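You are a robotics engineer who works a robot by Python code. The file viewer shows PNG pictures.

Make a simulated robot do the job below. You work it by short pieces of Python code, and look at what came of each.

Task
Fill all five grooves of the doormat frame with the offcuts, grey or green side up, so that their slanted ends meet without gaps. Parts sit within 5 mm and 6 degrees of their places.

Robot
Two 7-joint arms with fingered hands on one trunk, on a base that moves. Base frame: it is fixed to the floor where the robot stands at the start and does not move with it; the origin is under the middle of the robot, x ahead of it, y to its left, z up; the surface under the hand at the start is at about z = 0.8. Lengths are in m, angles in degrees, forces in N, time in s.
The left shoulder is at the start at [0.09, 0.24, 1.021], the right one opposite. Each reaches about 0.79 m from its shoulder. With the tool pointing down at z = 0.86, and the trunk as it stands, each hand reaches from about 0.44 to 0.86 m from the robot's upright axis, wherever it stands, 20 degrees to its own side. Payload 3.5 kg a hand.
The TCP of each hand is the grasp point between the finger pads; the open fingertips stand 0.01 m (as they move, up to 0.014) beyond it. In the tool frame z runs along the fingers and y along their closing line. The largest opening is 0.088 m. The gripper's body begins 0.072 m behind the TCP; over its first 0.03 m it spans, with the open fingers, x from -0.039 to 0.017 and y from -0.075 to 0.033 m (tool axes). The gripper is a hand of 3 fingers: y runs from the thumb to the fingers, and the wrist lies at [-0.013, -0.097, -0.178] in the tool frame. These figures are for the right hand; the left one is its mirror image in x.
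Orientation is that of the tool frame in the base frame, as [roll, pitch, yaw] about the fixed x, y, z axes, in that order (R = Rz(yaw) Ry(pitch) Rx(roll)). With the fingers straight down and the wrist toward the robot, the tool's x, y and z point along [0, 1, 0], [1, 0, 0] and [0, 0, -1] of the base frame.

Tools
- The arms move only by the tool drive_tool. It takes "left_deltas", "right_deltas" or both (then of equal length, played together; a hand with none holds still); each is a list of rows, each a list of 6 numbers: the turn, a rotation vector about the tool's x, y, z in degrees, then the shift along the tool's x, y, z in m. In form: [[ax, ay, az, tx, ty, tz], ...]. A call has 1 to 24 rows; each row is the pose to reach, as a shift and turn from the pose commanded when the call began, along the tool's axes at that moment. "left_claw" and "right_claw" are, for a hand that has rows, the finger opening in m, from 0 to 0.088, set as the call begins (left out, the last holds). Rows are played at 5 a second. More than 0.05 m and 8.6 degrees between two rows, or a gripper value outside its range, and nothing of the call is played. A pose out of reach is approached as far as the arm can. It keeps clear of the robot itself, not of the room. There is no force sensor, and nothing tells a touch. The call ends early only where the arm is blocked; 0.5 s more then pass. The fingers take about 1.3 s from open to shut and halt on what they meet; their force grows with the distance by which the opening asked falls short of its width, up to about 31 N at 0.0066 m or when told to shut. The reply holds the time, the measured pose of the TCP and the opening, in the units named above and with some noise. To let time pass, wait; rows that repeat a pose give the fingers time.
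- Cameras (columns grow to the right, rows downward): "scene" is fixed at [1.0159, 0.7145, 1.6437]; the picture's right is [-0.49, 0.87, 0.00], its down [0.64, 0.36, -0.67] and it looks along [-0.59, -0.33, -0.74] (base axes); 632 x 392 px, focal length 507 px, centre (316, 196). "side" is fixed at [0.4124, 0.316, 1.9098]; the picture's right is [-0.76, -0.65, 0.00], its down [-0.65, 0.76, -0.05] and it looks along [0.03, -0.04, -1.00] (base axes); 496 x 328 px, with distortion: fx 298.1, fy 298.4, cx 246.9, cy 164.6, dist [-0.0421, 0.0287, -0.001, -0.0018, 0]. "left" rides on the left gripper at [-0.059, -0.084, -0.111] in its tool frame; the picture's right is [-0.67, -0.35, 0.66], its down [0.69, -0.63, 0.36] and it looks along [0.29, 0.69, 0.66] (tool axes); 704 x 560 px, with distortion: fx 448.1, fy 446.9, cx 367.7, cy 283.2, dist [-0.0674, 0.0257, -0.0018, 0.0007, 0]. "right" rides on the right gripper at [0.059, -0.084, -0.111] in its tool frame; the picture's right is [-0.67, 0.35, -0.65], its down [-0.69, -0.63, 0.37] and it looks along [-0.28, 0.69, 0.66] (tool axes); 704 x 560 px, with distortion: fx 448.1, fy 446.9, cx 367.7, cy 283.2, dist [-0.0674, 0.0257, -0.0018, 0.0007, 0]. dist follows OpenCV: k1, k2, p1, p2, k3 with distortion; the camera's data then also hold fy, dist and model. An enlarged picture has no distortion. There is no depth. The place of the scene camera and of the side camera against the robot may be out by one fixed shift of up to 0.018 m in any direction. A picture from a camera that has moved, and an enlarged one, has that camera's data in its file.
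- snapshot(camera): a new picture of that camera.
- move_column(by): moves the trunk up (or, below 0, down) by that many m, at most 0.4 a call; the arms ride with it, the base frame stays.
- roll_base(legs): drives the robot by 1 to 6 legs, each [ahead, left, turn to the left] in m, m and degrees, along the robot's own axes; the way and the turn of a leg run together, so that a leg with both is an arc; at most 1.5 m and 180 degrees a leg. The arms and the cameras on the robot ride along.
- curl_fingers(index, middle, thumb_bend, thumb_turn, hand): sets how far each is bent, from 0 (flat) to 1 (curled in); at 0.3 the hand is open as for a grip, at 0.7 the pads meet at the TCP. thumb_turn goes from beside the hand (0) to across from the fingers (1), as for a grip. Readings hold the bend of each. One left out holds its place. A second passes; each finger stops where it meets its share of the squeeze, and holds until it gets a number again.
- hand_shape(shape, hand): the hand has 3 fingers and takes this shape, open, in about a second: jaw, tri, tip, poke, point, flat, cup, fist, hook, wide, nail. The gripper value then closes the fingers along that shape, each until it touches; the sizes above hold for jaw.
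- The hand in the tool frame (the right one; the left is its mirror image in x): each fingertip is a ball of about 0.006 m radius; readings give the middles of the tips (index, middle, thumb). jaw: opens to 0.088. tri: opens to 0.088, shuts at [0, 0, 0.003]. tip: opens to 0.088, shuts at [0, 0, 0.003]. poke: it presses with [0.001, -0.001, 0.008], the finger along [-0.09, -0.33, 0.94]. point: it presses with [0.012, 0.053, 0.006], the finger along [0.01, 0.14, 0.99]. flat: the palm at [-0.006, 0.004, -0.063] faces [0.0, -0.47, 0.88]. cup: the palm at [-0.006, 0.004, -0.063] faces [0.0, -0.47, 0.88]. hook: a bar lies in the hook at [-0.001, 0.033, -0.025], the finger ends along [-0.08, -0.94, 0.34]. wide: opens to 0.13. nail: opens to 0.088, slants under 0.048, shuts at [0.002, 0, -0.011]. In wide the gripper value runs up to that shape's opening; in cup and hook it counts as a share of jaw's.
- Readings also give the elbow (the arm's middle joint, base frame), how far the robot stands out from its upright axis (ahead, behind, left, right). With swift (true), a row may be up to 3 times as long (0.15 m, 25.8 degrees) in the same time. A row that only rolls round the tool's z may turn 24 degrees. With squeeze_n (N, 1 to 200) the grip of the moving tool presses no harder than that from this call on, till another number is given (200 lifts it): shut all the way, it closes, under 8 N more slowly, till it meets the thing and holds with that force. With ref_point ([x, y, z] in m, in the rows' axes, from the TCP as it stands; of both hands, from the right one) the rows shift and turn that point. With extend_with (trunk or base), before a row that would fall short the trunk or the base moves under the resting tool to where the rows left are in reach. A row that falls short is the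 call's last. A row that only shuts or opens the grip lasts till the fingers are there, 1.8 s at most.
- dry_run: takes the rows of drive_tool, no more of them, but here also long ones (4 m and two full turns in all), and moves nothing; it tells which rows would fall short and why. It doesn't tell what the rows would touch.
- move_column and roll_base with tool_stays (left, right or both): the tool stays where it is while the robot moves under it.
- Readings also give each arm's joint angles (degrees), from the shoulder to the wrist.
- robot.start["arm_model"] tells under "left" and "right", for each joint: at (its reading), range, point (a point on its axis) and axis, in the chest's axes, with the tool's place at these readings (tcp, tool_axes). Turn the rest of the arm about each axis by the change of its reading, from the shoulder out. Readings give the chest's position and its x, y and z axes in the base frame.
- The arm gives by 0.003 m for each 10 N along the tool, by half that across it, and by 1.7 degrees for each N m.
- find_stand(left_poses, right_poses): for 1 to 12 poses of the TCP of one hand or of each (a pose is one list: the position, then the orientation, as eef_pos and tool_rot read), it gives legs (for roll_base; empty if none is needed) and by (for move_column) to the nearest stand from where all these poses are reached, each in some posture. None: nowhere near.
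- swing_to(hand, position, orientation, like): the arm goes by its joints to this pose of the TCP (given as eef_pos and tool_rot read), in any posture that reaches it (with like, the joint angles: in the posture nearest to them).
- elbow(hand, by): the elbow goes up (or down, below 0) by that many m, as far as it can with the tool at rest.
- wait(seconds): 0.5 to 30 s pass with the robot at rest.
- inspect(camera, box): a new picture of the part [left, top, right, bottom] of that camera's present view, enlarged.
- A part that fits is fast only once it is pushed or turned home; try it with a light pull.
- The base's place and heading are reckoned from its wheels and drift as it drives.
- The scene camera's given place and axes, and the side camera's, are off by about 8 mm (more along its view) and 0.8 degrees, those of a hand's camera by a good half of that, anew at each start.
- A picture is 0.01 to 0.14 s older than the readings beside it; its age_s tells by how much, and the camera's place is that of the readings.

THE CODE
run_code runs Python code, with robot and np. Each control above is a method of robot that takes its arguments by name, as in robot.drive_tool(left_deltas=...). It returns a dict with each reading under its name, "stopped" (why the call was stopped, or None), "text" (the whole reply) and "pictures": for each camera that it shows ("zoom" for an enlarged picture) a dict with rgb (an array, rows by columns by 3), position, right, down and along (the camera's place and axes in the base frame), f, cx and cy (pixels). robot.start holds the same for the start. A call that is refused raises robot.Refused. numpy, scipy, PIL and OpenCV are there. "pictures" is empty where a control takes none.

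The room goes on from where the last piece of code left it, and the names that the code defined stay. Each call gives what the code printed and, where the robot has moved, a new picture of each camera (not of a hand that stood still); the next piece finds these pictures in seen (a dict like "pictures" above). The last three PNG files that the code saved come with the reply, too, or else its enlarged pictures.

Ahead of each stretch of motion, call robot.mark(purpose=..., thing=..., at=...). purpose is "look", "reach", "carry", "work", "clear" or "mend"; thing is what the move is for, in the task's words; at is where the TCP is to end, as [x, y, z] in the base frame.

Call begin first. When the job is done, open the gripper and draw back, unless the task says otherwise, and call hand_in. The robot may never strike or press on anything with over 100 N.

Request:
begin()

```text
The code runs in /workdir/runs/start0.
time_s: 0.0
left_eef_pos: [0.3608, 0.4292, 1.0298]
left_tool_rot: [-180.0, 0.1, 90.0]
left_opening: 0.0877
left_shape: jaw
left_bend: [0.3, 0.3, 0.3, 0.97]
left_fingertips: [[-0.0054, 0.0484, 0.002], [0.0094, 0.0498, 0.0036], [0.0001, -0.0499, 0.0012]]
left_joint angles: [-32.0, 84.2, 89.3, 124.3, 134.8, -109.0, 60.6]
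left_elbow: [0.0461, 0.538, 1.0482]
right_eef_pos: [0.4034, 0.0213, 1.0796]
right_tool_rot: [-179.8, 0.1, 90.0]
right_opening: 0.0873
right_shape: jaw
right_bend: [0.3, 0.3, 0.3, 0.97]
right_fingertips: [[0.005, 0.049, 0.0028], [-0.0082, 0.0502, 0.0032], [-0.0003, -0.0497, 0.0008]]
right_joint angles: [148.8, 47.1, -76.7, 113.7, -117.7, 113.2, -117.9]
right_elbow: [0.3311, -0.2774, 1.2543]
trunk travel left (down, up): [-0.114, 0.341]
robot x, y, heading: [-0.0007, 0.0046, 0.3]
stands out: [0.468, 0.24, 0.607, 0.333]
chest position: [0.0648, 0.0017, 1.0243]
chest axes: [[0.953, -0.0005, -0.3029], [0.0, 1.0, -0.0016], [0.3029, 0.0015, 0.953]]
at 0 s; pictures: scene, right, left, side
```

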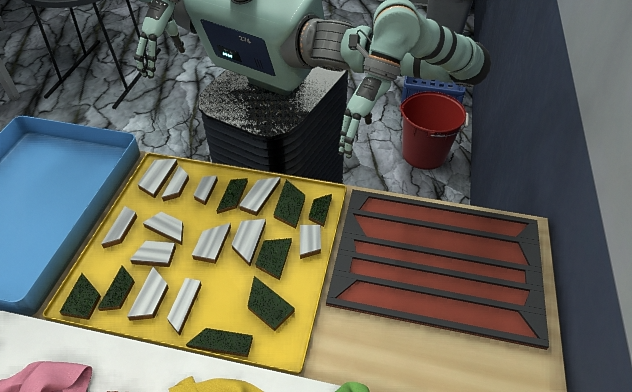

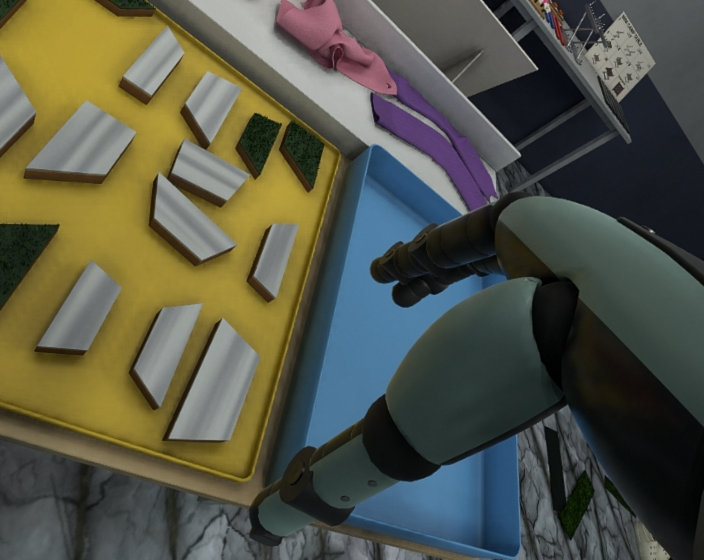

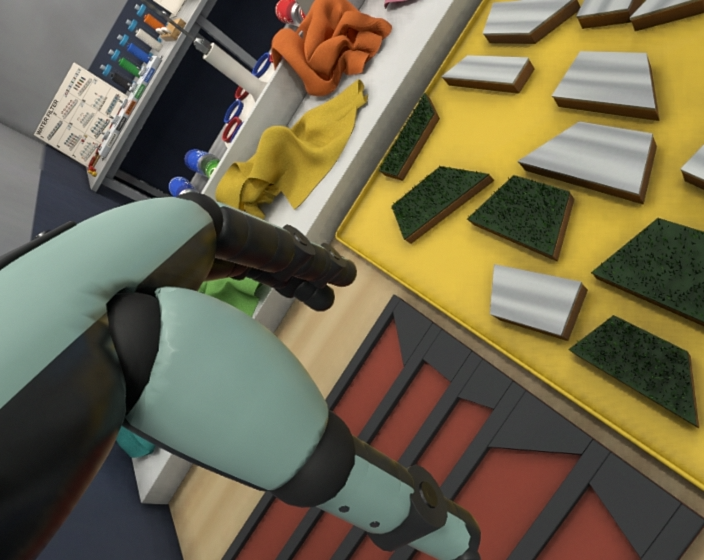

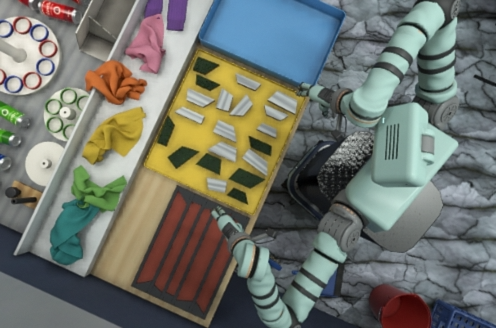

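```python
import numpy as np, cv2
from PIL import Image
print(robot.start.keys())
for k,v in robot.start['pictures'].items():
    print(k,{a:(b if a!='rgb' else b.shape) for a,b in v.items()})
print(robot.start['arm_model'])
r=robot.inspect(camera='scene',box=[320,180,560,360])
print({a:(b if a!='rgb' else b.shape) for a,b in r['pictures']['zoom'].items()})
r2=robot.inspect(camera='scene',box=[30,140,350,380])
```

```text
dict_keys(['stopped', 'text', 'time_s', 'left_eef_pos', 'left_tool_rot', 'left_opening', 'left_shape', 'left_bend', 'left_fingertips', 'left_joint angles', 'left_elbow', 'right_eef_pos', 'right_tool_rot', 'right_opening', 'right_shape', 'right_bend', 'right_fingertips', 'right_joint angles', 'right_elbow', 'trunk travel left (down, up)', 'robot x, y, heading', 'stands out', 'chest position', 'chest axes', 'pictures', 'arm_model'])
scene {'position': array([1.0159, 0.7145, 1.6437]), 'right': array([-0.4912,  0.8711,  0.    ]), 'down': array([ 0.6445,  0.3634, -0.6727]), 'along': array([-0.586 , -0.3304, -0.7399]), 'f': 506.6, 'cx': 316.0, 'cy': 196.0, 'age_s': 0.067, 'rgb': (392, 632, 3)}
right {'position': array([0.3214, 0.0811, 1.1898]), 'right': array([ 0.3497, -0.6697,  0.6552]), 'down': array([-0.63  , -0.6857, -0.3646]), 'along': array([ 0.6934, -0.2852, -0.6617]), 'f': 448.1, 'cx': 367.7, 'cy': 283.2, 'fy': 446.9, 'dist': array([-0.0674,  0.0257, -0.0018,  0.0007,  0.    ]), 'model': 'radial', 'age_s': 0.016, 'rgb': (560, 704, 3)}
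left {'position': array([0.2767, 0.3709, 1.1422]), 'right': array([-0.3498, -0.6699, -0.6549]), 'down': array([-0.6288,  0.6861, -0.3659]), 'along': array([ 0.6945,  0.2838, -0.6612]), 'f': 448.1, 'cx': 367.7, 'cy': 283.2, 'fy': 446.9, 'dist': array([-0.0674,  0.0257, -0.0018,  0.0007,  0.    ]), 'model': 'radial', 'age_s': 0.042, 'rgb': (560, 704, 3)}
side {'position': array([0.4124, 0.316 , 1.9098]), 'right': array([-0.7576, -0.6527,  0.    ]), 'down': array([-0.6518,  0.7566, -0.051 ]), 'along': array([ 0.0333, -0.0386, -0.9987]), 'f': 298.1, 'cx': 246.9, 'cy': 164.6, 'fy': 298.4, 'dist': array([-0.0421,  0.0287, -0.001 , -0.0018,  0.    ]), 'model': 'radial', 'age_s': 0.114, 'rgb': (328, 496, 3)}
{'left': {'at': [-31.95, 84.19, 89.3, 124.31, 134.77, -109.02, 60.55], 'range': [[-66.0, 170.0], [-23.0, 147.0], [-147.0, 147.0], [2.0, 144.0], [-164.0, 164.0], [-164.0, 164.0], [-172.0, 172.0]], 'point': [[0.0365, 0.1714, 0.0007], [0.0259, 0.2379, 0.0037], [0.0072, 0.3262, -0.0003], [-0.0221, 0.5363, 0.0152], [0.029, 0.5224, 0.0952], [0.1312, 0.4383, 0.2376], [0.1761, 0.4384, 0.2059]], 'axis': [[0.0014, -0.9549, -0.297], [0.85, 0.1576, -0.5027], [0.2071, -0.9773, 0.0439], [0.844, 0.1558, -0.5132], [-0.5254, 0.4325, -0.7327], [-0.8437, -0.4247, -0.3283], [-0.8168, -0.0012, 0.577]], 'slides': [False, False, False, False, False, False, False], 'tcp': [0.2777, 0.4259, 0.0978], 'tool_axes': [[0.0003, 1.0, 0.0024], [0.9523, -0.001, 0.3051], [0.3051, 0.0022, -0.9523]]}, 'right': {'at': [148.84, 47.07, -76.69, 113.68, -117.75, 113.16, -117.86], 'range': [[-66.0, 170.0], [-23.0, 147.0], [-147.0, 147.0], [2.0, 144.0], [-164.0, 164.0], [-164.0, 164.0], [-172.0, 172.0]], 'point': [[0.0367, -0.1746, 0.0002], [0.0469, -0.2312, 0.0355], [0.0872, -0.2544, 0.1129], [0.1828, -0.281, 0.3011],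 [0.1832, -0.1864, 0.3173], [0.1577, 0.0053, 0.2971], [0.2026, 0.0054, 0.2653]], 'axis': [[-0.0004, -0.9558, 0.2941], [0.8573, -0.1517, -0.4919], [0.4462, -0.2578, 0.857], [-0.8934, -0.072, 0.4434], [-0.131, 0.9859, -0.1039], [-0.0347, 0.4065, -0.913], [0.8161, 0.0022, -0.5779]], 'slides': [False, False, False, False, False, False, False], 'tcp': [0.3041, 0.0184, 0.1572], 'tool_axes': [[-0.0013, 1.0, 0.002], [0.9527, 0.0006, 0.304], [0.304, 0.0023, -0.9527]]}}
{'position': array([1.0159, 0.7145, 1.6437]), 'right': array([-0.4912,  0.8711,  0.    ]), 'down': array([ 0.6445,  0.3634, -0.6727]), 'along': array([-0.586 , -0.3304, -0.7399]), 'f': 1103.2, 'cx': 46.0, 'cy': 34.8, 'age_s': 0.067, 'rgb': (392, 632, 3)}
at 0 s; pictures: 002_zoom.png, 003_zoom.png
```

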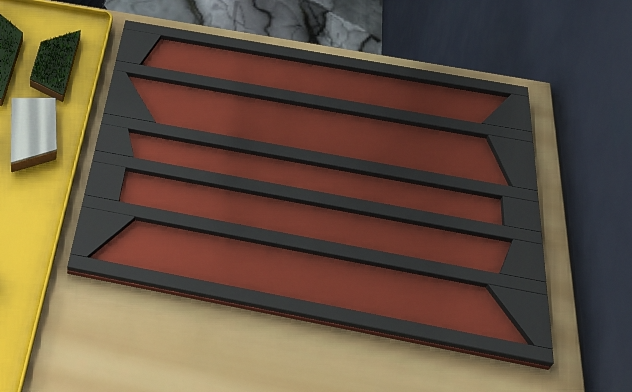

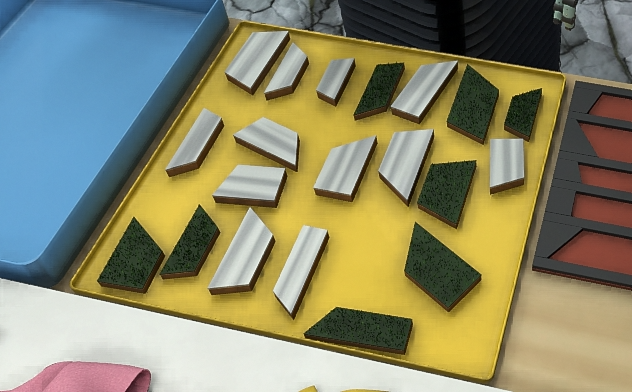

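```python
import pickle
def proj(cam,P):
    P=np.asarray(P,float); d=P-cam['position']
    x=d@cam['right'];y=d@cam['down'];z=d@cam['along']
    x=x/z;y=y/z
    if 'dist' in cam and cam['dist'] is not None:
        k1,k2,p1,p2,k3=cam['dist']; r2=x*x+y*y; k=1+k1*r2+k2*r2*r2+k3*r2**3
        x,y=x*k+2*p1*x*y+p2*(r2+2*x*x), y*k+p1*(r2+2*y*y)+2*p2*x*y
    return np.stack([cam['f']*x+cam['cx'],cam.get('fy',cam['f'])*y+cam['cy']],-1)
def ray(cam,uv):
    uv=np.asarray(uv,float)
    x=(uv[...,0]-cam['cx'])/cam['f'];y=(uv[...,1]-cam['cy'])/cam.get('fy',cam['f'])
    if 'dist' in cam and cam['dist'] is not None:
        k1,k2,p1,p2,k3=cam['dist'];x0,y0=x.copy(),y.copy()
        for i in range(20):
            r2=x*x+y*y;k=1+k1*r2+k2*r2*r2+k3*r2**3
            x=(x0-2*p1*x*y-p2*(r2+2*x*x))/k; y=(y0-p1*(r2+2*y*y)-2*p2*x*y)/k
    return x[...,None]*cam['right']+y[...,None]*cam['down']+cam['along']
def unproj(cam,uv,z):
    d=ray(cam,uv);t=(z-cam['position'][2])/d[...,2]
    return cam['position']+d*t[...,None]
def tiles(camname,x0,y0,x1,y1,zoom,W,H):
    w=W/zoom;h=H/zoom;out=[]
    nx=int(np.ceil((x1-x0-w)/(w*0.9)))+1;ny=int(np.ceil((y1-y0-h)/(h*0.9)))+1
    for yy in np.linspace(y0,y1-h,ny):
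        for xx in np.linspace(x0,x1-w,nx):
            r=robot.inspect(camera=camname,box=[int(round(xx)),int(round(yy)),int(round(xx+w)),int(round(yy+h))])
            out.append(r['pictures']['zoom'])
    return out
T_scene=tiles('scene',30,140,560,385,6,632,392)
print(len(T_scene),[ (t['f'],t['cx'],t['cy']) for t in T_scene[:3]], T_scene[0].keys())
def ortho(cams,z,xr,yr,res):
    # picture: up = +x (ahead), left = +y
    xs=np.arange(xr[1],xr[0],-res);ys=np.arange(yr[1],yr[0],-res)
    X,Y=np.meshgrid(xs,ys,indexing='ij');P=np.stack([X,Y,np.full_like(X,z)],-1)
    out=np.zeros(X.shape+(3,),np.float32);wsum=np.zeros(X.shape,np.float32)
    for c in cams:
        uv=proj(c,P).astype(np.float32);h,w=c['rgb'].shape[:2]
        wt=np.clip(np.minimum(np.minimum(uv[...,0],w-1-uv[...,0]),np.minimum(uv[...,1],h-1-uv[...,1])),0,30)
        wt=wt*(((P-c['position'])@c['along'])>0.02)
        if wt.max()<=0: continue
        im=cv2.remap(c['rgb'],uv[...,0],uv[...,1],cv2.INTER_LINEAR).astype(np.float32)
        out+=im*wt[...,None];wsum+=wt
    return (out/np.maximum(wsum,1e-6)[...,None]).astype(np.uint8)
o=ortho(T_scene,0.81,(0.25,0.85),(-0.25,0.85),0.0007)
Image.fromarray(o).save('o1.png')
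```

```text
30 [(3049.1, 1721.4, 337.4), (3049.1, 1209.8, 337.4), (3049.1, 698.2, 337.4)] dict_keys(['position', 'right', 'down', 'along', 'f', 'cx', 'cy', 'age_s', 'rgb'])
at 0 s; pictures: o1.png
```

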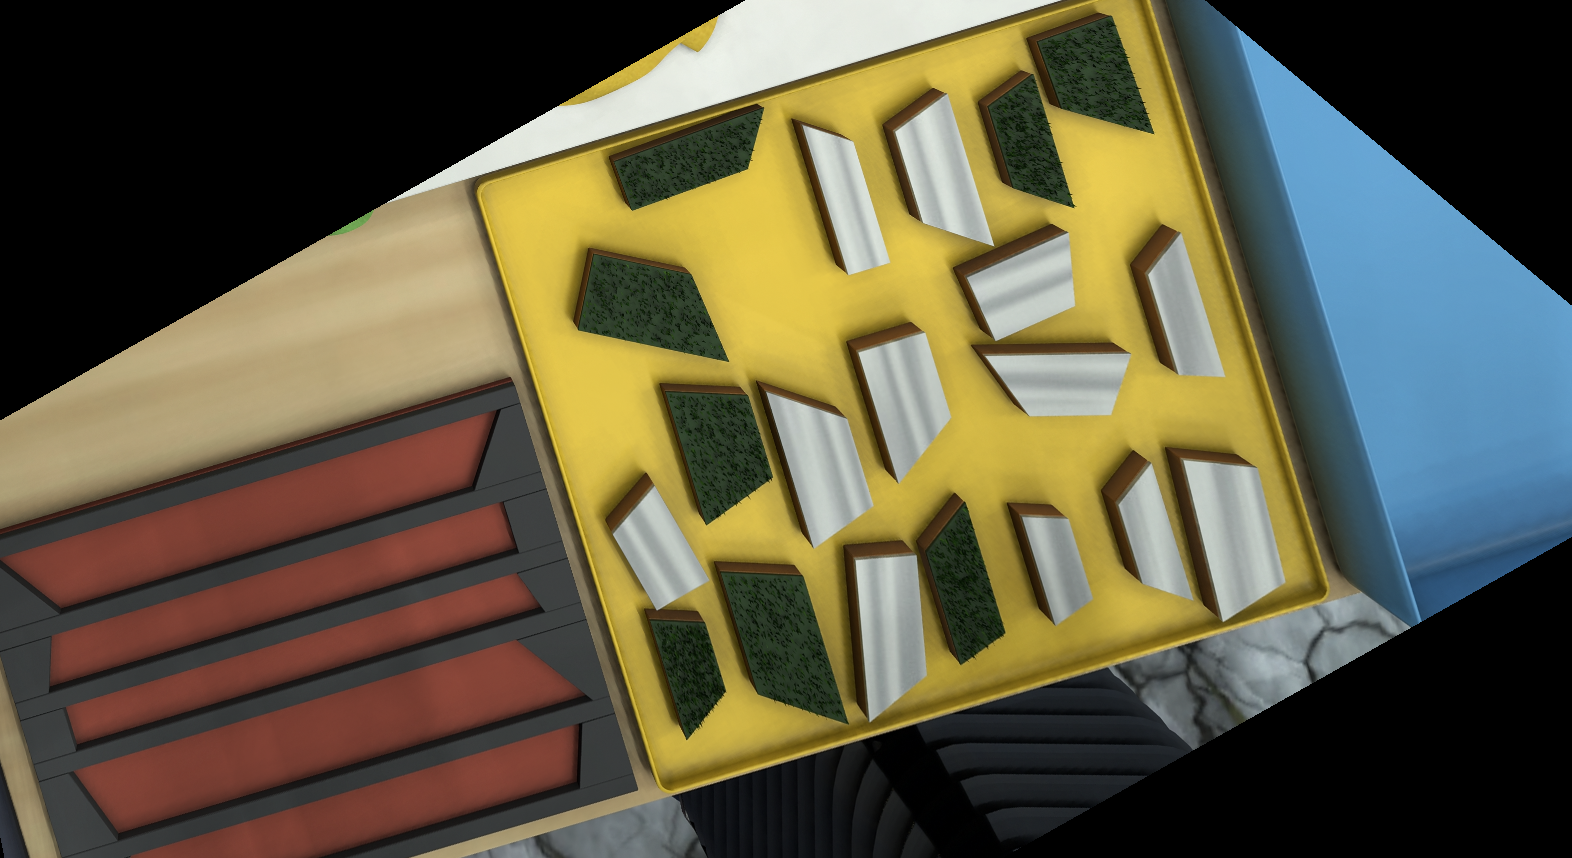

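```python
T_side=tiles('side',125,40,320,325,6,496,328)
T_left=tiles('left',220,0,704,560,3,704,560)
T_right=tiles('right',0,0,380,520,3,704,560)
print(len(T_side),len(T_left),len(T_right))
S0=robot.start
pickle.dump((T_scene,T_side,T_left,T_right,S0),open('t0.pkl','wb'))
for n,T in [('side',T_side),('left',T_left),('right',T_right)]:
    Image.fromarray(ortho(T,0.81,(0.15,0.90),(-0.25,0.90),0.0008)).save(f'o_{n}.png')
```

```text
18 12 6
at 0 s; pictures: o_side.png, o_left.png, o_right.png
```

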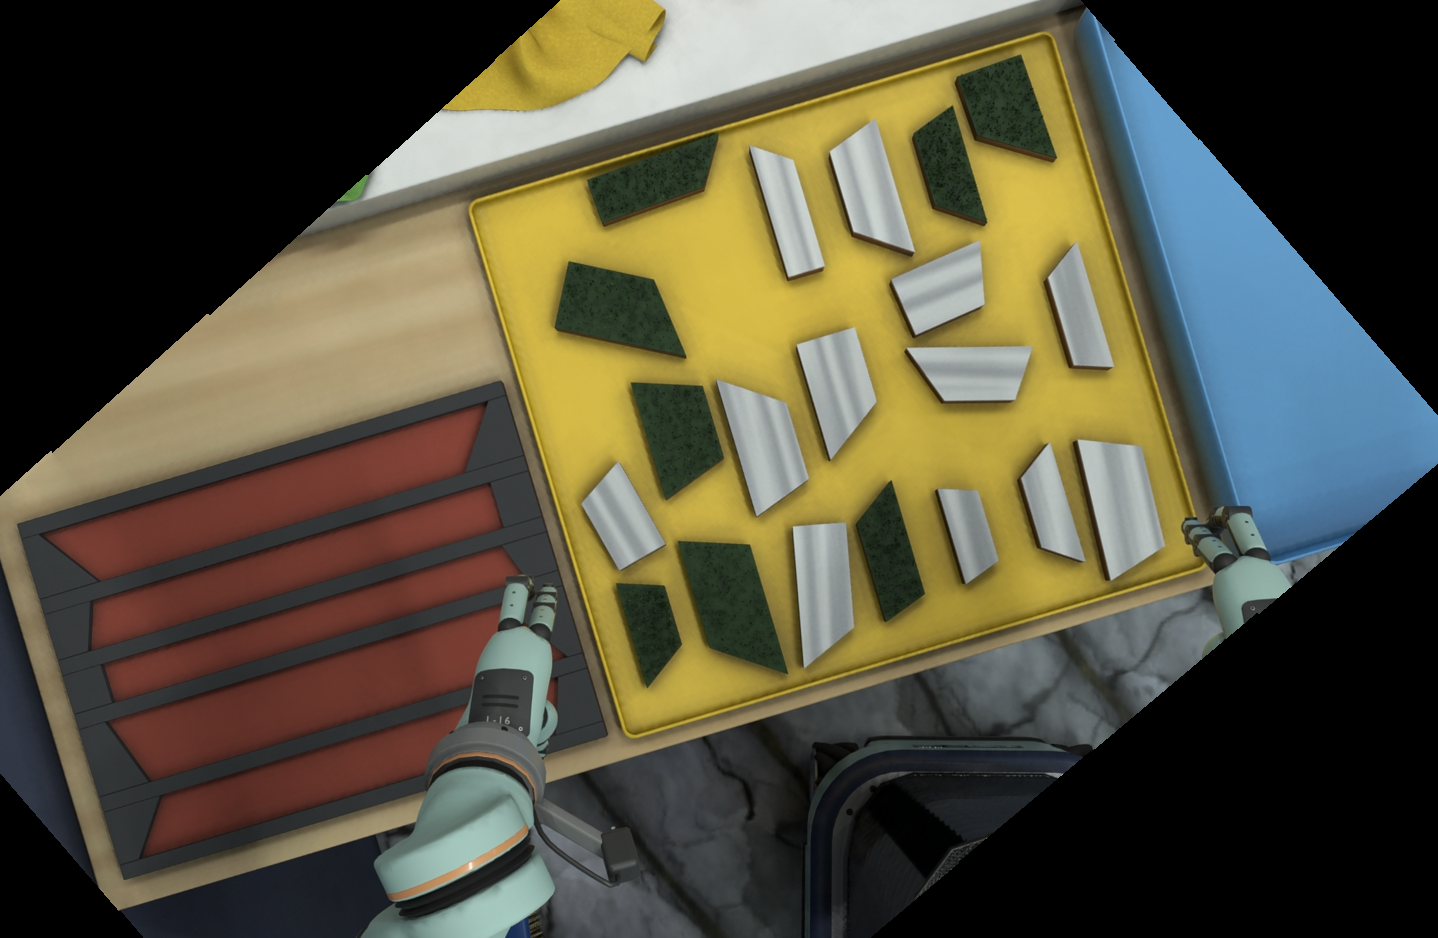

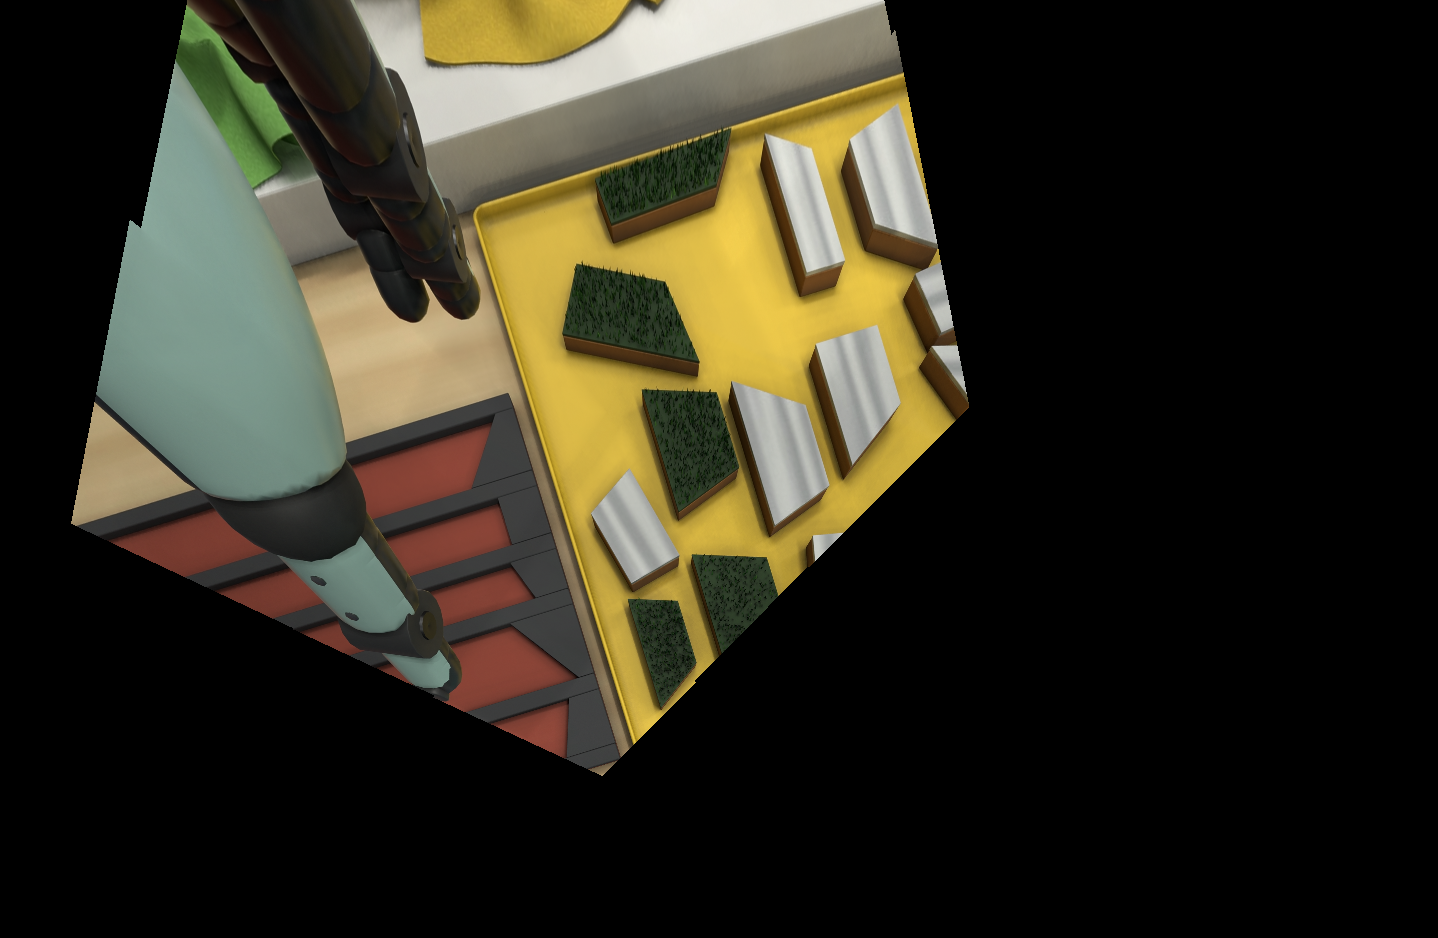

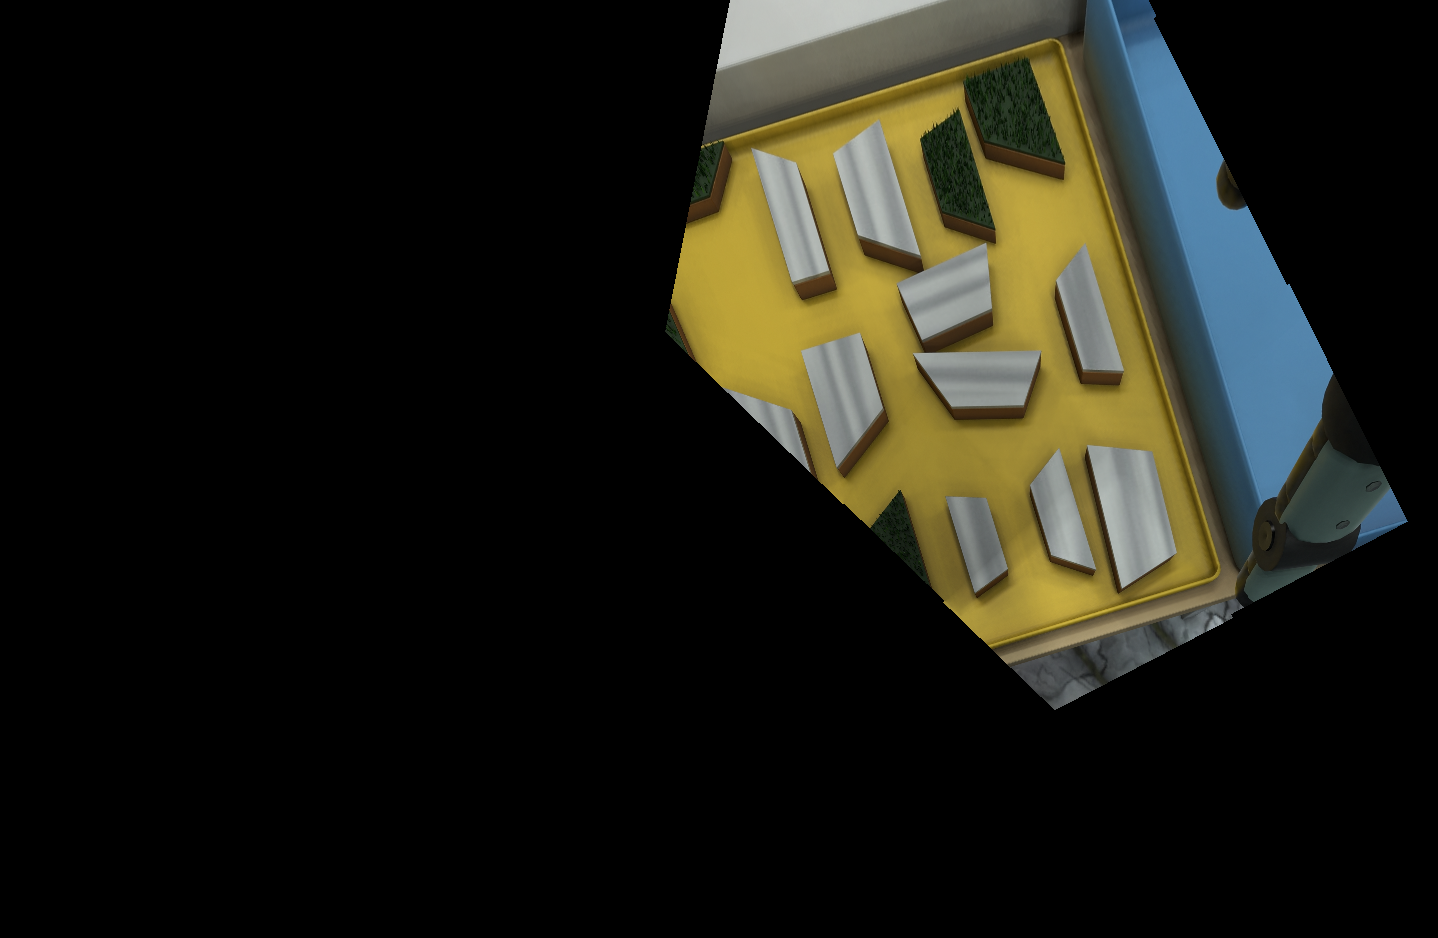

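```python
C0={1:[(587,181),(718,134),(703,189),(603,224)],
2:[(569,262),(654,280),(686,356),(556,327)],
3:[(631,383),(703,386),(722,458),(668,497)],
4:[(619,463),(665,544),(621,569),(583,503)],
5:[(617,584),(665,586),(681,644),(648,687)],
6:[(679,542),(750,545),(787,673),(708,642)],
7:[(718,380),(788,402),(808,479),(758,515)],
8:[(794,527),(846,523),(853,627),(805,667)],
9:[(892,481),(923,593),(887,620),(857,523)],
10:[(938,489),(978,491),(998,560),(966,583)],
11:[(1048,443),(1084,561),(1039,547),(1021,481)],
12:[(1078,440),(1141,446),(1164,545),(1110,579)],
13:[(798,344),(855,328),(876,401),(831,458)],
14:[(907,348),(1031,347),(1015,400),(944,401)],
15:[(892,282),(980,241),(984,303),(916,335)],
16:[(1077,243),(1112,367),(1071,365),(1048,278)],
17:[(751,146),(794,160),(823,266),(789,277)],
18:[(877,121),(913,252),(854,232),(831,152)],
19:[(952,106),(986,222),(934,205),(914,137)],
20:[(957,76),(1021,55),(1055,158),(977,137)]}
GREEN={1,2,3,5,6,9,19,20}
Q0={k:np.array([[0.9-r*0.0008,0.9-c*0.0008] for c,r in v]) for k,v in C0.items()}
a=robot.inspect(camera='left',box=[470,250,610,360])
b=robot.inspect(camera='left',box=[370,270,560,450])
c=robot.inspect(camera='scene',box=[320,260,425,325])
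```

```text
at 0 s; pictures: 070_zoom.png, 071_zoom.png, 072_zoom.png
```

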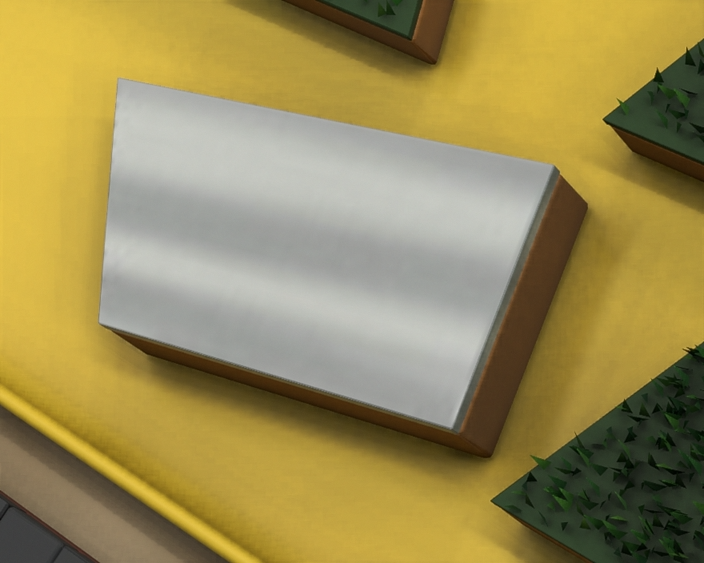

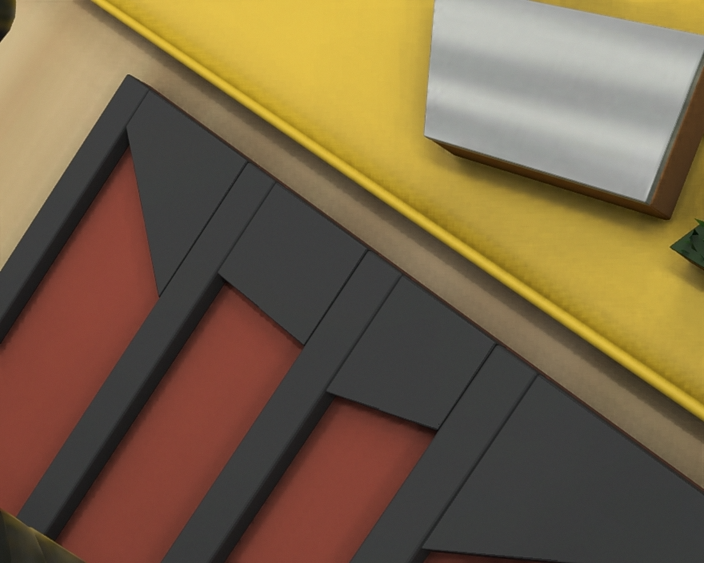

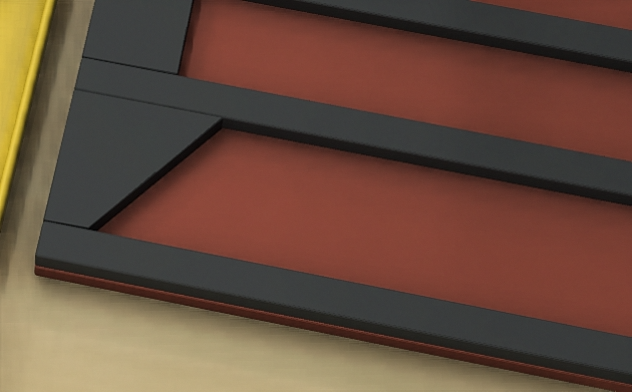

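```python
from scipy.optimize import least_squares
from scipy.spatial.transform import Rotation as Rot
def corr(cam,p):
    R=Rot.from_rotvec(p[:3]).as_matrix();c=dict(cam)
    for k in('right','down','along'): c[k]=R@cam[k]
    c['position']=cam['position']+p[3:6]
    return c
def orthon(c):
    M=np.stack([c['right'],c['down'],c['along']],1);U,_,Vt=np.linalg.svd(M);M=U@Vt
    c=dict(c);c['right'],c['down'],c['along']=M.T;return c
TT={'scene':[orthon(c) for c in T_scene],'side':[orthon(c) for c in T_side],'left':[orthon(c) for c in T_left],'right':[orthon(c) for c in T_right]}
def o2(c,r):return [0.9-r*0.0008,0.9-c*0.0008,0.81]
def o1(c,r):return [0.85-r*0.0007,0.85-c*0.0007,0.81]
man={'left':{(4,0):o2(629,470),(4,3):o2(592,513),(4,1):o2(679,556),(17,0):o2(765,134),(17,1):o2(811,148),(17,2):o2(843,261),(18,0):o2(898,105),(13,1):o2(877,325),(13,0):o2(816,345),(7,0):o2(731,381),(7,2):o2(828,485),(5,0):o2(629,599),(2,0):o2(577,264)},
'right':{(17,0):o2(752,149),(17,1):o2(796,162),(18,0):o2(879,121),(13,0):o2(802,351),(13,1):o2(860,333),(12,0):o2(1088,446),(12,2):o2(1175,552),(10,0):o2(947,497),(16,0):o2(1086,245),(14,1):o2(1040,352),(15,1):o2(986,243)},
'scene':{(4,0):o1(654,485),(4,1):o1(708,580),(17,2):o1(889,262),(17,1):o1(853,141),(18,1):o1(993,245),(12,2):o1(1284,581),(12,3):o1(1224,620),(8,3):o1(871,720),(16,1):o1(1224,376),(20,2):o1(1153,133),(2,2):o1(728,361),(13,3):o1(899,482),(7,3):o1(814,547),(5,3):o1(687,739)}}
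man['side']={(k,i):list(Q0[k][i])+[0.81] for k in Q0 for i in range(4)}
CN=['scene','side','left','right']
def prior(cp):
    r=[]
    for i,n in enumerate(CN):
        s=(np.radians(0.6),0.012) if i<2 else (np.radians(0.3),0.003)
        r+=list(cp[i][:3]/s[0])+list(cp[i][3:]/s[1])
    return r
keys=sorted(set(k for n in ('left','right','scene') for k in man[n]))
def f(x):
    cp=x[:24].reshape(4,6);z=x[24];P=x[25:].reshape(-1,2);r=prior(cp)
    for i,n in enumerate(CN):
        c=TT[n][0];cc=corr(c,cp[i])
        for j,k in enumerate(keys):
            if k in man[n]:
                r+=list((unproj(cc,proj(c,man[n][k]),z)[:2]-P[j])/0.0008)
    return np.array(r)
x0=np.r_[np.zeros(24),0.81,np.array([Q0[k][i] for k,i in keys]).ravel()]
s=least_squares(f,x0);np.set_printoptions(precision=4,suppress=True,linewidth=160)
CP=s.x[:24].reshape(4,6);ZT=s.x[24]
print(np.c_[np.degrees(CP[:,:3]),CP[:,3:]*1000],ZT,np.sqrt(np.mean(s.fun[24:]**2)))
c=TT['side'][0];Q={k:unproj(corr(c,CP[1]),proj(c,np.c_[Q0[k],np.full(4,0.81)]),ZT)[:,:2] for k in Q0}
```

```text
[[  0.7428   0.0694   0.0862  -2.2965  -8.7924   7.7894]
 [ -0.3039   0.2591   0.4835 -10.8932  -2.527    2.284 ]
 [  0.4284   0.3541  -0.0116   3.3934  -0.6666  -3.2624]
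 [  0.038    0.1927   0.0609  -2.569    1.374    2.6328]] 0.8225060104400684 0.5485655255220285
at 0 s; pictures: none, as the robot has not moved
```

```python
def sample(cams,P):
    out=np.zeros(P.shape[:-1]+(3,),np.float32);ws=np.zeros(P.shape[:-1],np.float32)
    for c in cams:
        uv=proj(c,P).astype(np.float32);h,w=c['rgb'].shape[:2]
        wt=np.clip(np.minimum(np.minimum(uv[...,0],w-1-uv[...,0]),np.minimum(uv[...,1],h-1-uv[...,1])),0,30)*(((P-c['position'])@c['along'])>0.02)
        if wt.max()<=0: continue
        out+=cv2.remap(c['rgb'].astype(np.float32),uv[...,0],uv[...,1],cv2.INTER_LINEAR)*wt[...,None];ws+=wt
    return out/np.maximum(ws,1e-6)[...,None],ws>0
def ccw(q):
    a=np.sum(q[:,0]*np.roll(q[:,1],-1)-q[:,1]*np.roll(q[:,0],-1));return q if a>0 else q[::-1].copy()
def canon(q):
    # order: 0->1 long parallel side, ccw
    q=ccw(q);e=np.roll(q,-1,0)-q;L=np.linalg.norm(e,axis=1);u=e/L[:,None]
    i=0 if abs(u[0]@u[2])>abs(u[1]@u[3]) else 1
    if L[i+2]>L[i]: i+=2
    return np.roll(q,-i,0)
Q={k:canon(v) for k,v in Q.items()}
def q2p(q):
    u=q[1]-q[0]+q[2]-q[3];th=np.arctan2(u[1],u[0]);u=np.array([np.cos(th),np.sin(th)]);n=np.array([-u[1],u[0]])
    c=q.mean(0);w=((q[2]+q[3]-q[0]-q[1])/2)@n;L=((q[1]+q[2]-q[0]-q[3])/2)@u
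    a0=np.arctan(((q[3]-q[0])@u)/w);a1=np.arctan(((q[1]-q[2])@u)/w)
    return np.array([c[0],c[1],th,w,L,a0,a1])
def loc(p):
    w,L,a0,a1=p[3:7];t0=np.tan(a0)*w/2;t1=np.tan(a1)*w/2
    return np.array([[-L/2-t0,-w/2],[L/2+t1,-w/2],[L/2-t1,w/2],[-L/2+t0,w/2]])
def R2(t): return np.array([[np.cos(t),-np.sin(t)],[np.sin(t),np.cos(t)]])
def p2q(p): return loc(p)@R2(p[2]).T+p[:2]
PP={k:q2p(v) for k,v in Q.items()}
HL=0.002
def edgepts(cams,q,zt,green,rng=0.003,step=0.003,hl=None):
    hl=HL if hl is None else hl
    res=[];ts=np.arange(-rng,rng+1e-9,0.0001)
    for e in range(4):
        a,b=q[e],q[(e+1)%4];L=np.linalg.norm(b-a);u=(b-a)/L;n=np.array([u[1],-u[0]])
        facing=(cams[0]['position'][:2]-(a+b)/2)@n>0;z=zt-hl*facing
        ss=np.arange(0.004,L-0.004,step)
        if len(ss)==0: continue
        acc=0;ok=True
        for ds in(-0.0008,-0.0004,0,0.0004,0.0008):
            P=a+(ss+ds)[:,None,None]*u+ts[None,:,None]*n;P=np.concatenate([P,np.full(P.shape[:2]+(1,),z)],-1)
            im,o=sample(cams,P);acc=acc+im/5;ok=ok&o.all(1)
        sig=(acc[...,0]-acc[...,2]) if not green else (acc[...,0]-0.5*acc[...,2]-0.5*acc[...,1])
        for i in range(len(ss)):
            if not ok[i]: continue
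            v=sig[i];lo=np.median(v[:8]);rgb=acc[i,:8].mean(0)
            if green and not(rgb[1]>rgb[0] and rgb.max()<110): continue
            if not green and not(np.ptp(rgb)<22 and rgb.min()>70): continue
            j=np.argmax(v>lo+14)
            if j<6 or j>len(ts)-8: continue
            hi=v[j:j+10].max();th=(lo+hi)/2
            if hi-lo<20: continue
            j=j-5+np.argmax(v[j-5:]>th)
            t=ts[j-1]+0.0001*(th-v[j-1])/(v[j]-v[j-1]+1e-9)
            res.append((e,facing,np.r_[a+ss[i]*u+t*n,z]))
    return res
def collect(rng):
    obs=[]
    for i,n in enumerate(CN):
        cams=[corr(c,CP[i]) for c in TT[n]]
        for k in PP:
            for e,fc,P in edgepts(cams,p2q(PP[k]),ZT,k in GREEN,rng):
                d=P-cams[0]['position'];d=Rot.from_rotvec(CP[i][:3]).inv().apply(d)
                obs.append((i,k,e,fc,*d))
    return np.array(obs)
def solve(obs):
    global CP,ZT,HL,PP
    ci=obs[:,0].astype(int);ki=obs[:,1].astype(int)-1;ei=obs[:,2].astype(int);fc=obs[:,3];D=obs[:,4:]
    pos0=np.array([TT[n][0]['position'] for n in CN])
    isg=np.array([k+1 in GREEN for k in ki])
    sg=np.where(isg&(fc==0),0.0008,0.0003)*np.where(ci==1,1.3,1)
    def f(x,raw=False):
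        cp=x[:24].reshape(4,6);zt,hl=x[24:26];bias=x[26:34];pp=x[34:].reshape(20,7)
        Rs=Rot.from_rotvec(cp[:,:3]).as_matrix();d=np.einsum('nij,nj->ni',Rs[ci],D);o=pos0[ci]+cp[ci,3:]
        P=o+d*((zt-hl*fc-o[:,2])/d[:,2])[:,None]
        q=np.array([p2q(p) for p in pp]);a=q[ki,ei];b=q[ki,(ei+1)%4];u=b-a;u/=np.linalg.norm(u,axis=1)[:,None]
        r=(P[:,0]-a[:,0])*u[:,1]-(P[:,1]-a[:,1])*u[:,0]-bias[ci+4*isg]
        if raw: return r
        r=r/sg;r=np.sign(r)*np.sqrt(np.log1p(r*r))*0.5
        return np.r_[r,prior(cp),bias/0.00005]
    x0=np.r_[CP.ravel(),ZT,HL,np.zeros(8),np.array([PP[k] for k in range(1,21)]).ravel()]
    s=least_squares(f,x0,x_scale='jac',max_nfev=30)
    CP=s.x[:24].reshape(4,6);ZT,HL=s.x[24:26];PP={k+1:p for k,p in enumerate(s.x[34:].reshape(20,7))}
    r=f(s.x,True);print('n',len(r),'mad',[round(np.median(abs(r[ci==i]))*1000,3) for i in range(4)],ZT,HL,s.x[26:34]*1000)
for rng in(0.004,0.003,0.0025):
    obs=collect(rng);solve(obs)
print(np.c_[np.degrees(CP[:,:3]),CP[:,3:]*1000])
for k in sorted(PP,key=lambda k:PP[k][3]):
    p=PP[k];print(k,'G' if k in GREEN else 'g','xy %.4f %.4f th %.1f  w %.1f L %.1f a0 %.1f a1 %.1f'%(p[0],p[1],np.degrees(p[2]),p[3]*1e3,p[4]*1e3,np.degrees(p[5]),np.degrees(p[6])))
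```

```text
n 4695 mad [np.float64(0.082), np.float64(0.126), np.float64(0.235), np.float64(0.055)] 0.826043848251246 -0.00012981101329575628 [ 0.0199 -0.0721 -0.0148  0.067  -0.0215 -0.0365  0.0388  0.0192]
n 4551 mad [np.float64(0.069), np.float64(0.121), np.float64(0.176), np.float64(0.045)] 0.8245584090569055 -0.00023947325676485092 [ 0.0255 -0.08   -0.0081  0.0625 -0.0238 -0.0316  0.0412  0.0142]
n 4521 mad [np.float64(0.065), np.float64(0.113), np.float64(0.176), np.float64(0.046)] 0.8242162253022851 -0.00026678002304678333 [ 0.028  -0.0833 -0.0076  0.063  -0.0247 -0.0293  0.0386  0.0154]
[[  0.6478   0.126   -0.076   -2.6817  -8.7378   3.0347]
 [  0.2044   0.0111   0.4097 -14.8122 -10.1284  -3.6309]
 [  1.4256   0.0681   0.0991   3.4912  -3.9724  -2.3404]
 [  0.0914   0.1775  -0.0171  -2.3846   5.1613   2.3918]]
16 g xy 0.6330 0.0381 th 16.9  w 30.0 L 87.6 a0 19.3 a1 35.1
11 g xy 0.4797 0.0596 th 16.9  w 30.1 L 77.8 a0 35.1 a1 35.1
17 g xy 0.7104 0.2660 th -163.1  w 30.2 L 97.5 a0 35.1 a1 0.0
10 g xy 0.4607 0.1221 th -163.1  w 30.2 L 68.0 a0 19.5 a1 19.1
19 G xy 0.7472 0.1421 th 16.9  w 35.4 L 77.0 a0 35.0 a1 19.3
5 G xy 0.3842 0.3718 th -163.0  w 36.5 L 67.8 a0 19.6 a1 35.0
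9 G xy 0.4409 0.1855 th 16.8  w 36.9 L 86.7 a0 -19.4 a1 35.0
1 G xy 0.7354 0.3744 th 108.9  w 38.4 L 97.2 a0 33.9 a1 0.9
18 g xy 0.7293 0.2037 th 17.0  w 41.9 L 87.5 a0 35.4 a1 19.2
14 g xy 0.5844 0.1192 th 91.0  w 42.0 L 77.9 a0 19.3 a1 35.2
8 g xy 0.4166 0.2363 th -175.1  w 42.2 L 97.6 a0 0.2 a1 35.2
4 g xy 0.4676 0.3962 th 30.0  w 42.3 L 68.0 a0 -0.1 a1 19.2
13 g xy 0.5761 0.2252 th -163.1  w 47.9 L 77.8 a0 -0.1 a1 35.1
12 g xy 0.4835 0.0015 th -166.3  w 48.0 L 97.6 a0 19.3 a1 19.5
7 g xy 0.5279 0.2821 th -163.1  w 48.1 L 87.9 a0 35.1 a1 19.2
15 g xy 0.6501 0.1447 th 114.1  w 48.2 L 67.9 a0 19.1 a1 0.1
20 G xy 0.7948 0.0990 th 19.6  w 53.2 L 67.0 a0 35.0 a1 0.4
3 G xy 0.5370 0.3507 th -163.1  w 53.8 L 78.7 a0 19.9 a1 18.9
6 G xy 0.4046 0.3104 th 16.9  w 54.0 L 93.8 a0 35.0 a1 -19.7
2 G xy 0.6372 0.4030 th -101.9  w 55.9 L 88.1 a0 -0.3 a1 35.2
at 0 s; pictures: none, as the robot has not moved
```

```python
def patch(cams,c,z,half=0.07,res=0.0002,th=0):
    s=np.arange(-half,half,res);A,B=np.meshgrid(-s,-s,indexing='ij')
    XY=np.stack([A,B],-1)@R2(th).T+c;P=np.concatenate([XY,np.full(A.shape+(1,),z)],-1)
    im,_=sample(cams,P)
    def topx(q):
        l=(np.asarray(q)[...,:2]-c)@R2(th);return np.stack([(half-l[...,1])/res,(half-l[...,0])/res],-1)
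    return np.clip(im,0,255).astype(np.uint8),topx
def poly(im,pts,col,closed=True):
    cv2.polylines(im,[np.round(np.asarray(pts)*16).astype(np.int32)],closed,col,1,cv2.LINE_AA,4)
rows=[]
for k in(13,3):
    row=[]
    for i,n in enumerate(CN[:3]):
        cams=[corr(c,CP[i]) for c in TT[n]];im,tp=patch(cams,PP[k][:2],ZT,0.055,0.0002)
        poly(im,tp(p2q(PP[k])),(255,0,0))
        for e,fc,P in edgepts(cams,p2q(PP[k]),ZT,k in GREEN): cv2.circle(im,tuple(np.round(tp(P)).astype(int)),2,(0,0,255),-1)
        row.append(im)
    rows.append(np.hstack(row))
Image.fromarray(np.vstack(rows)).save('chk.png')
```

```text
at 0 s; pictures: chk.png
```

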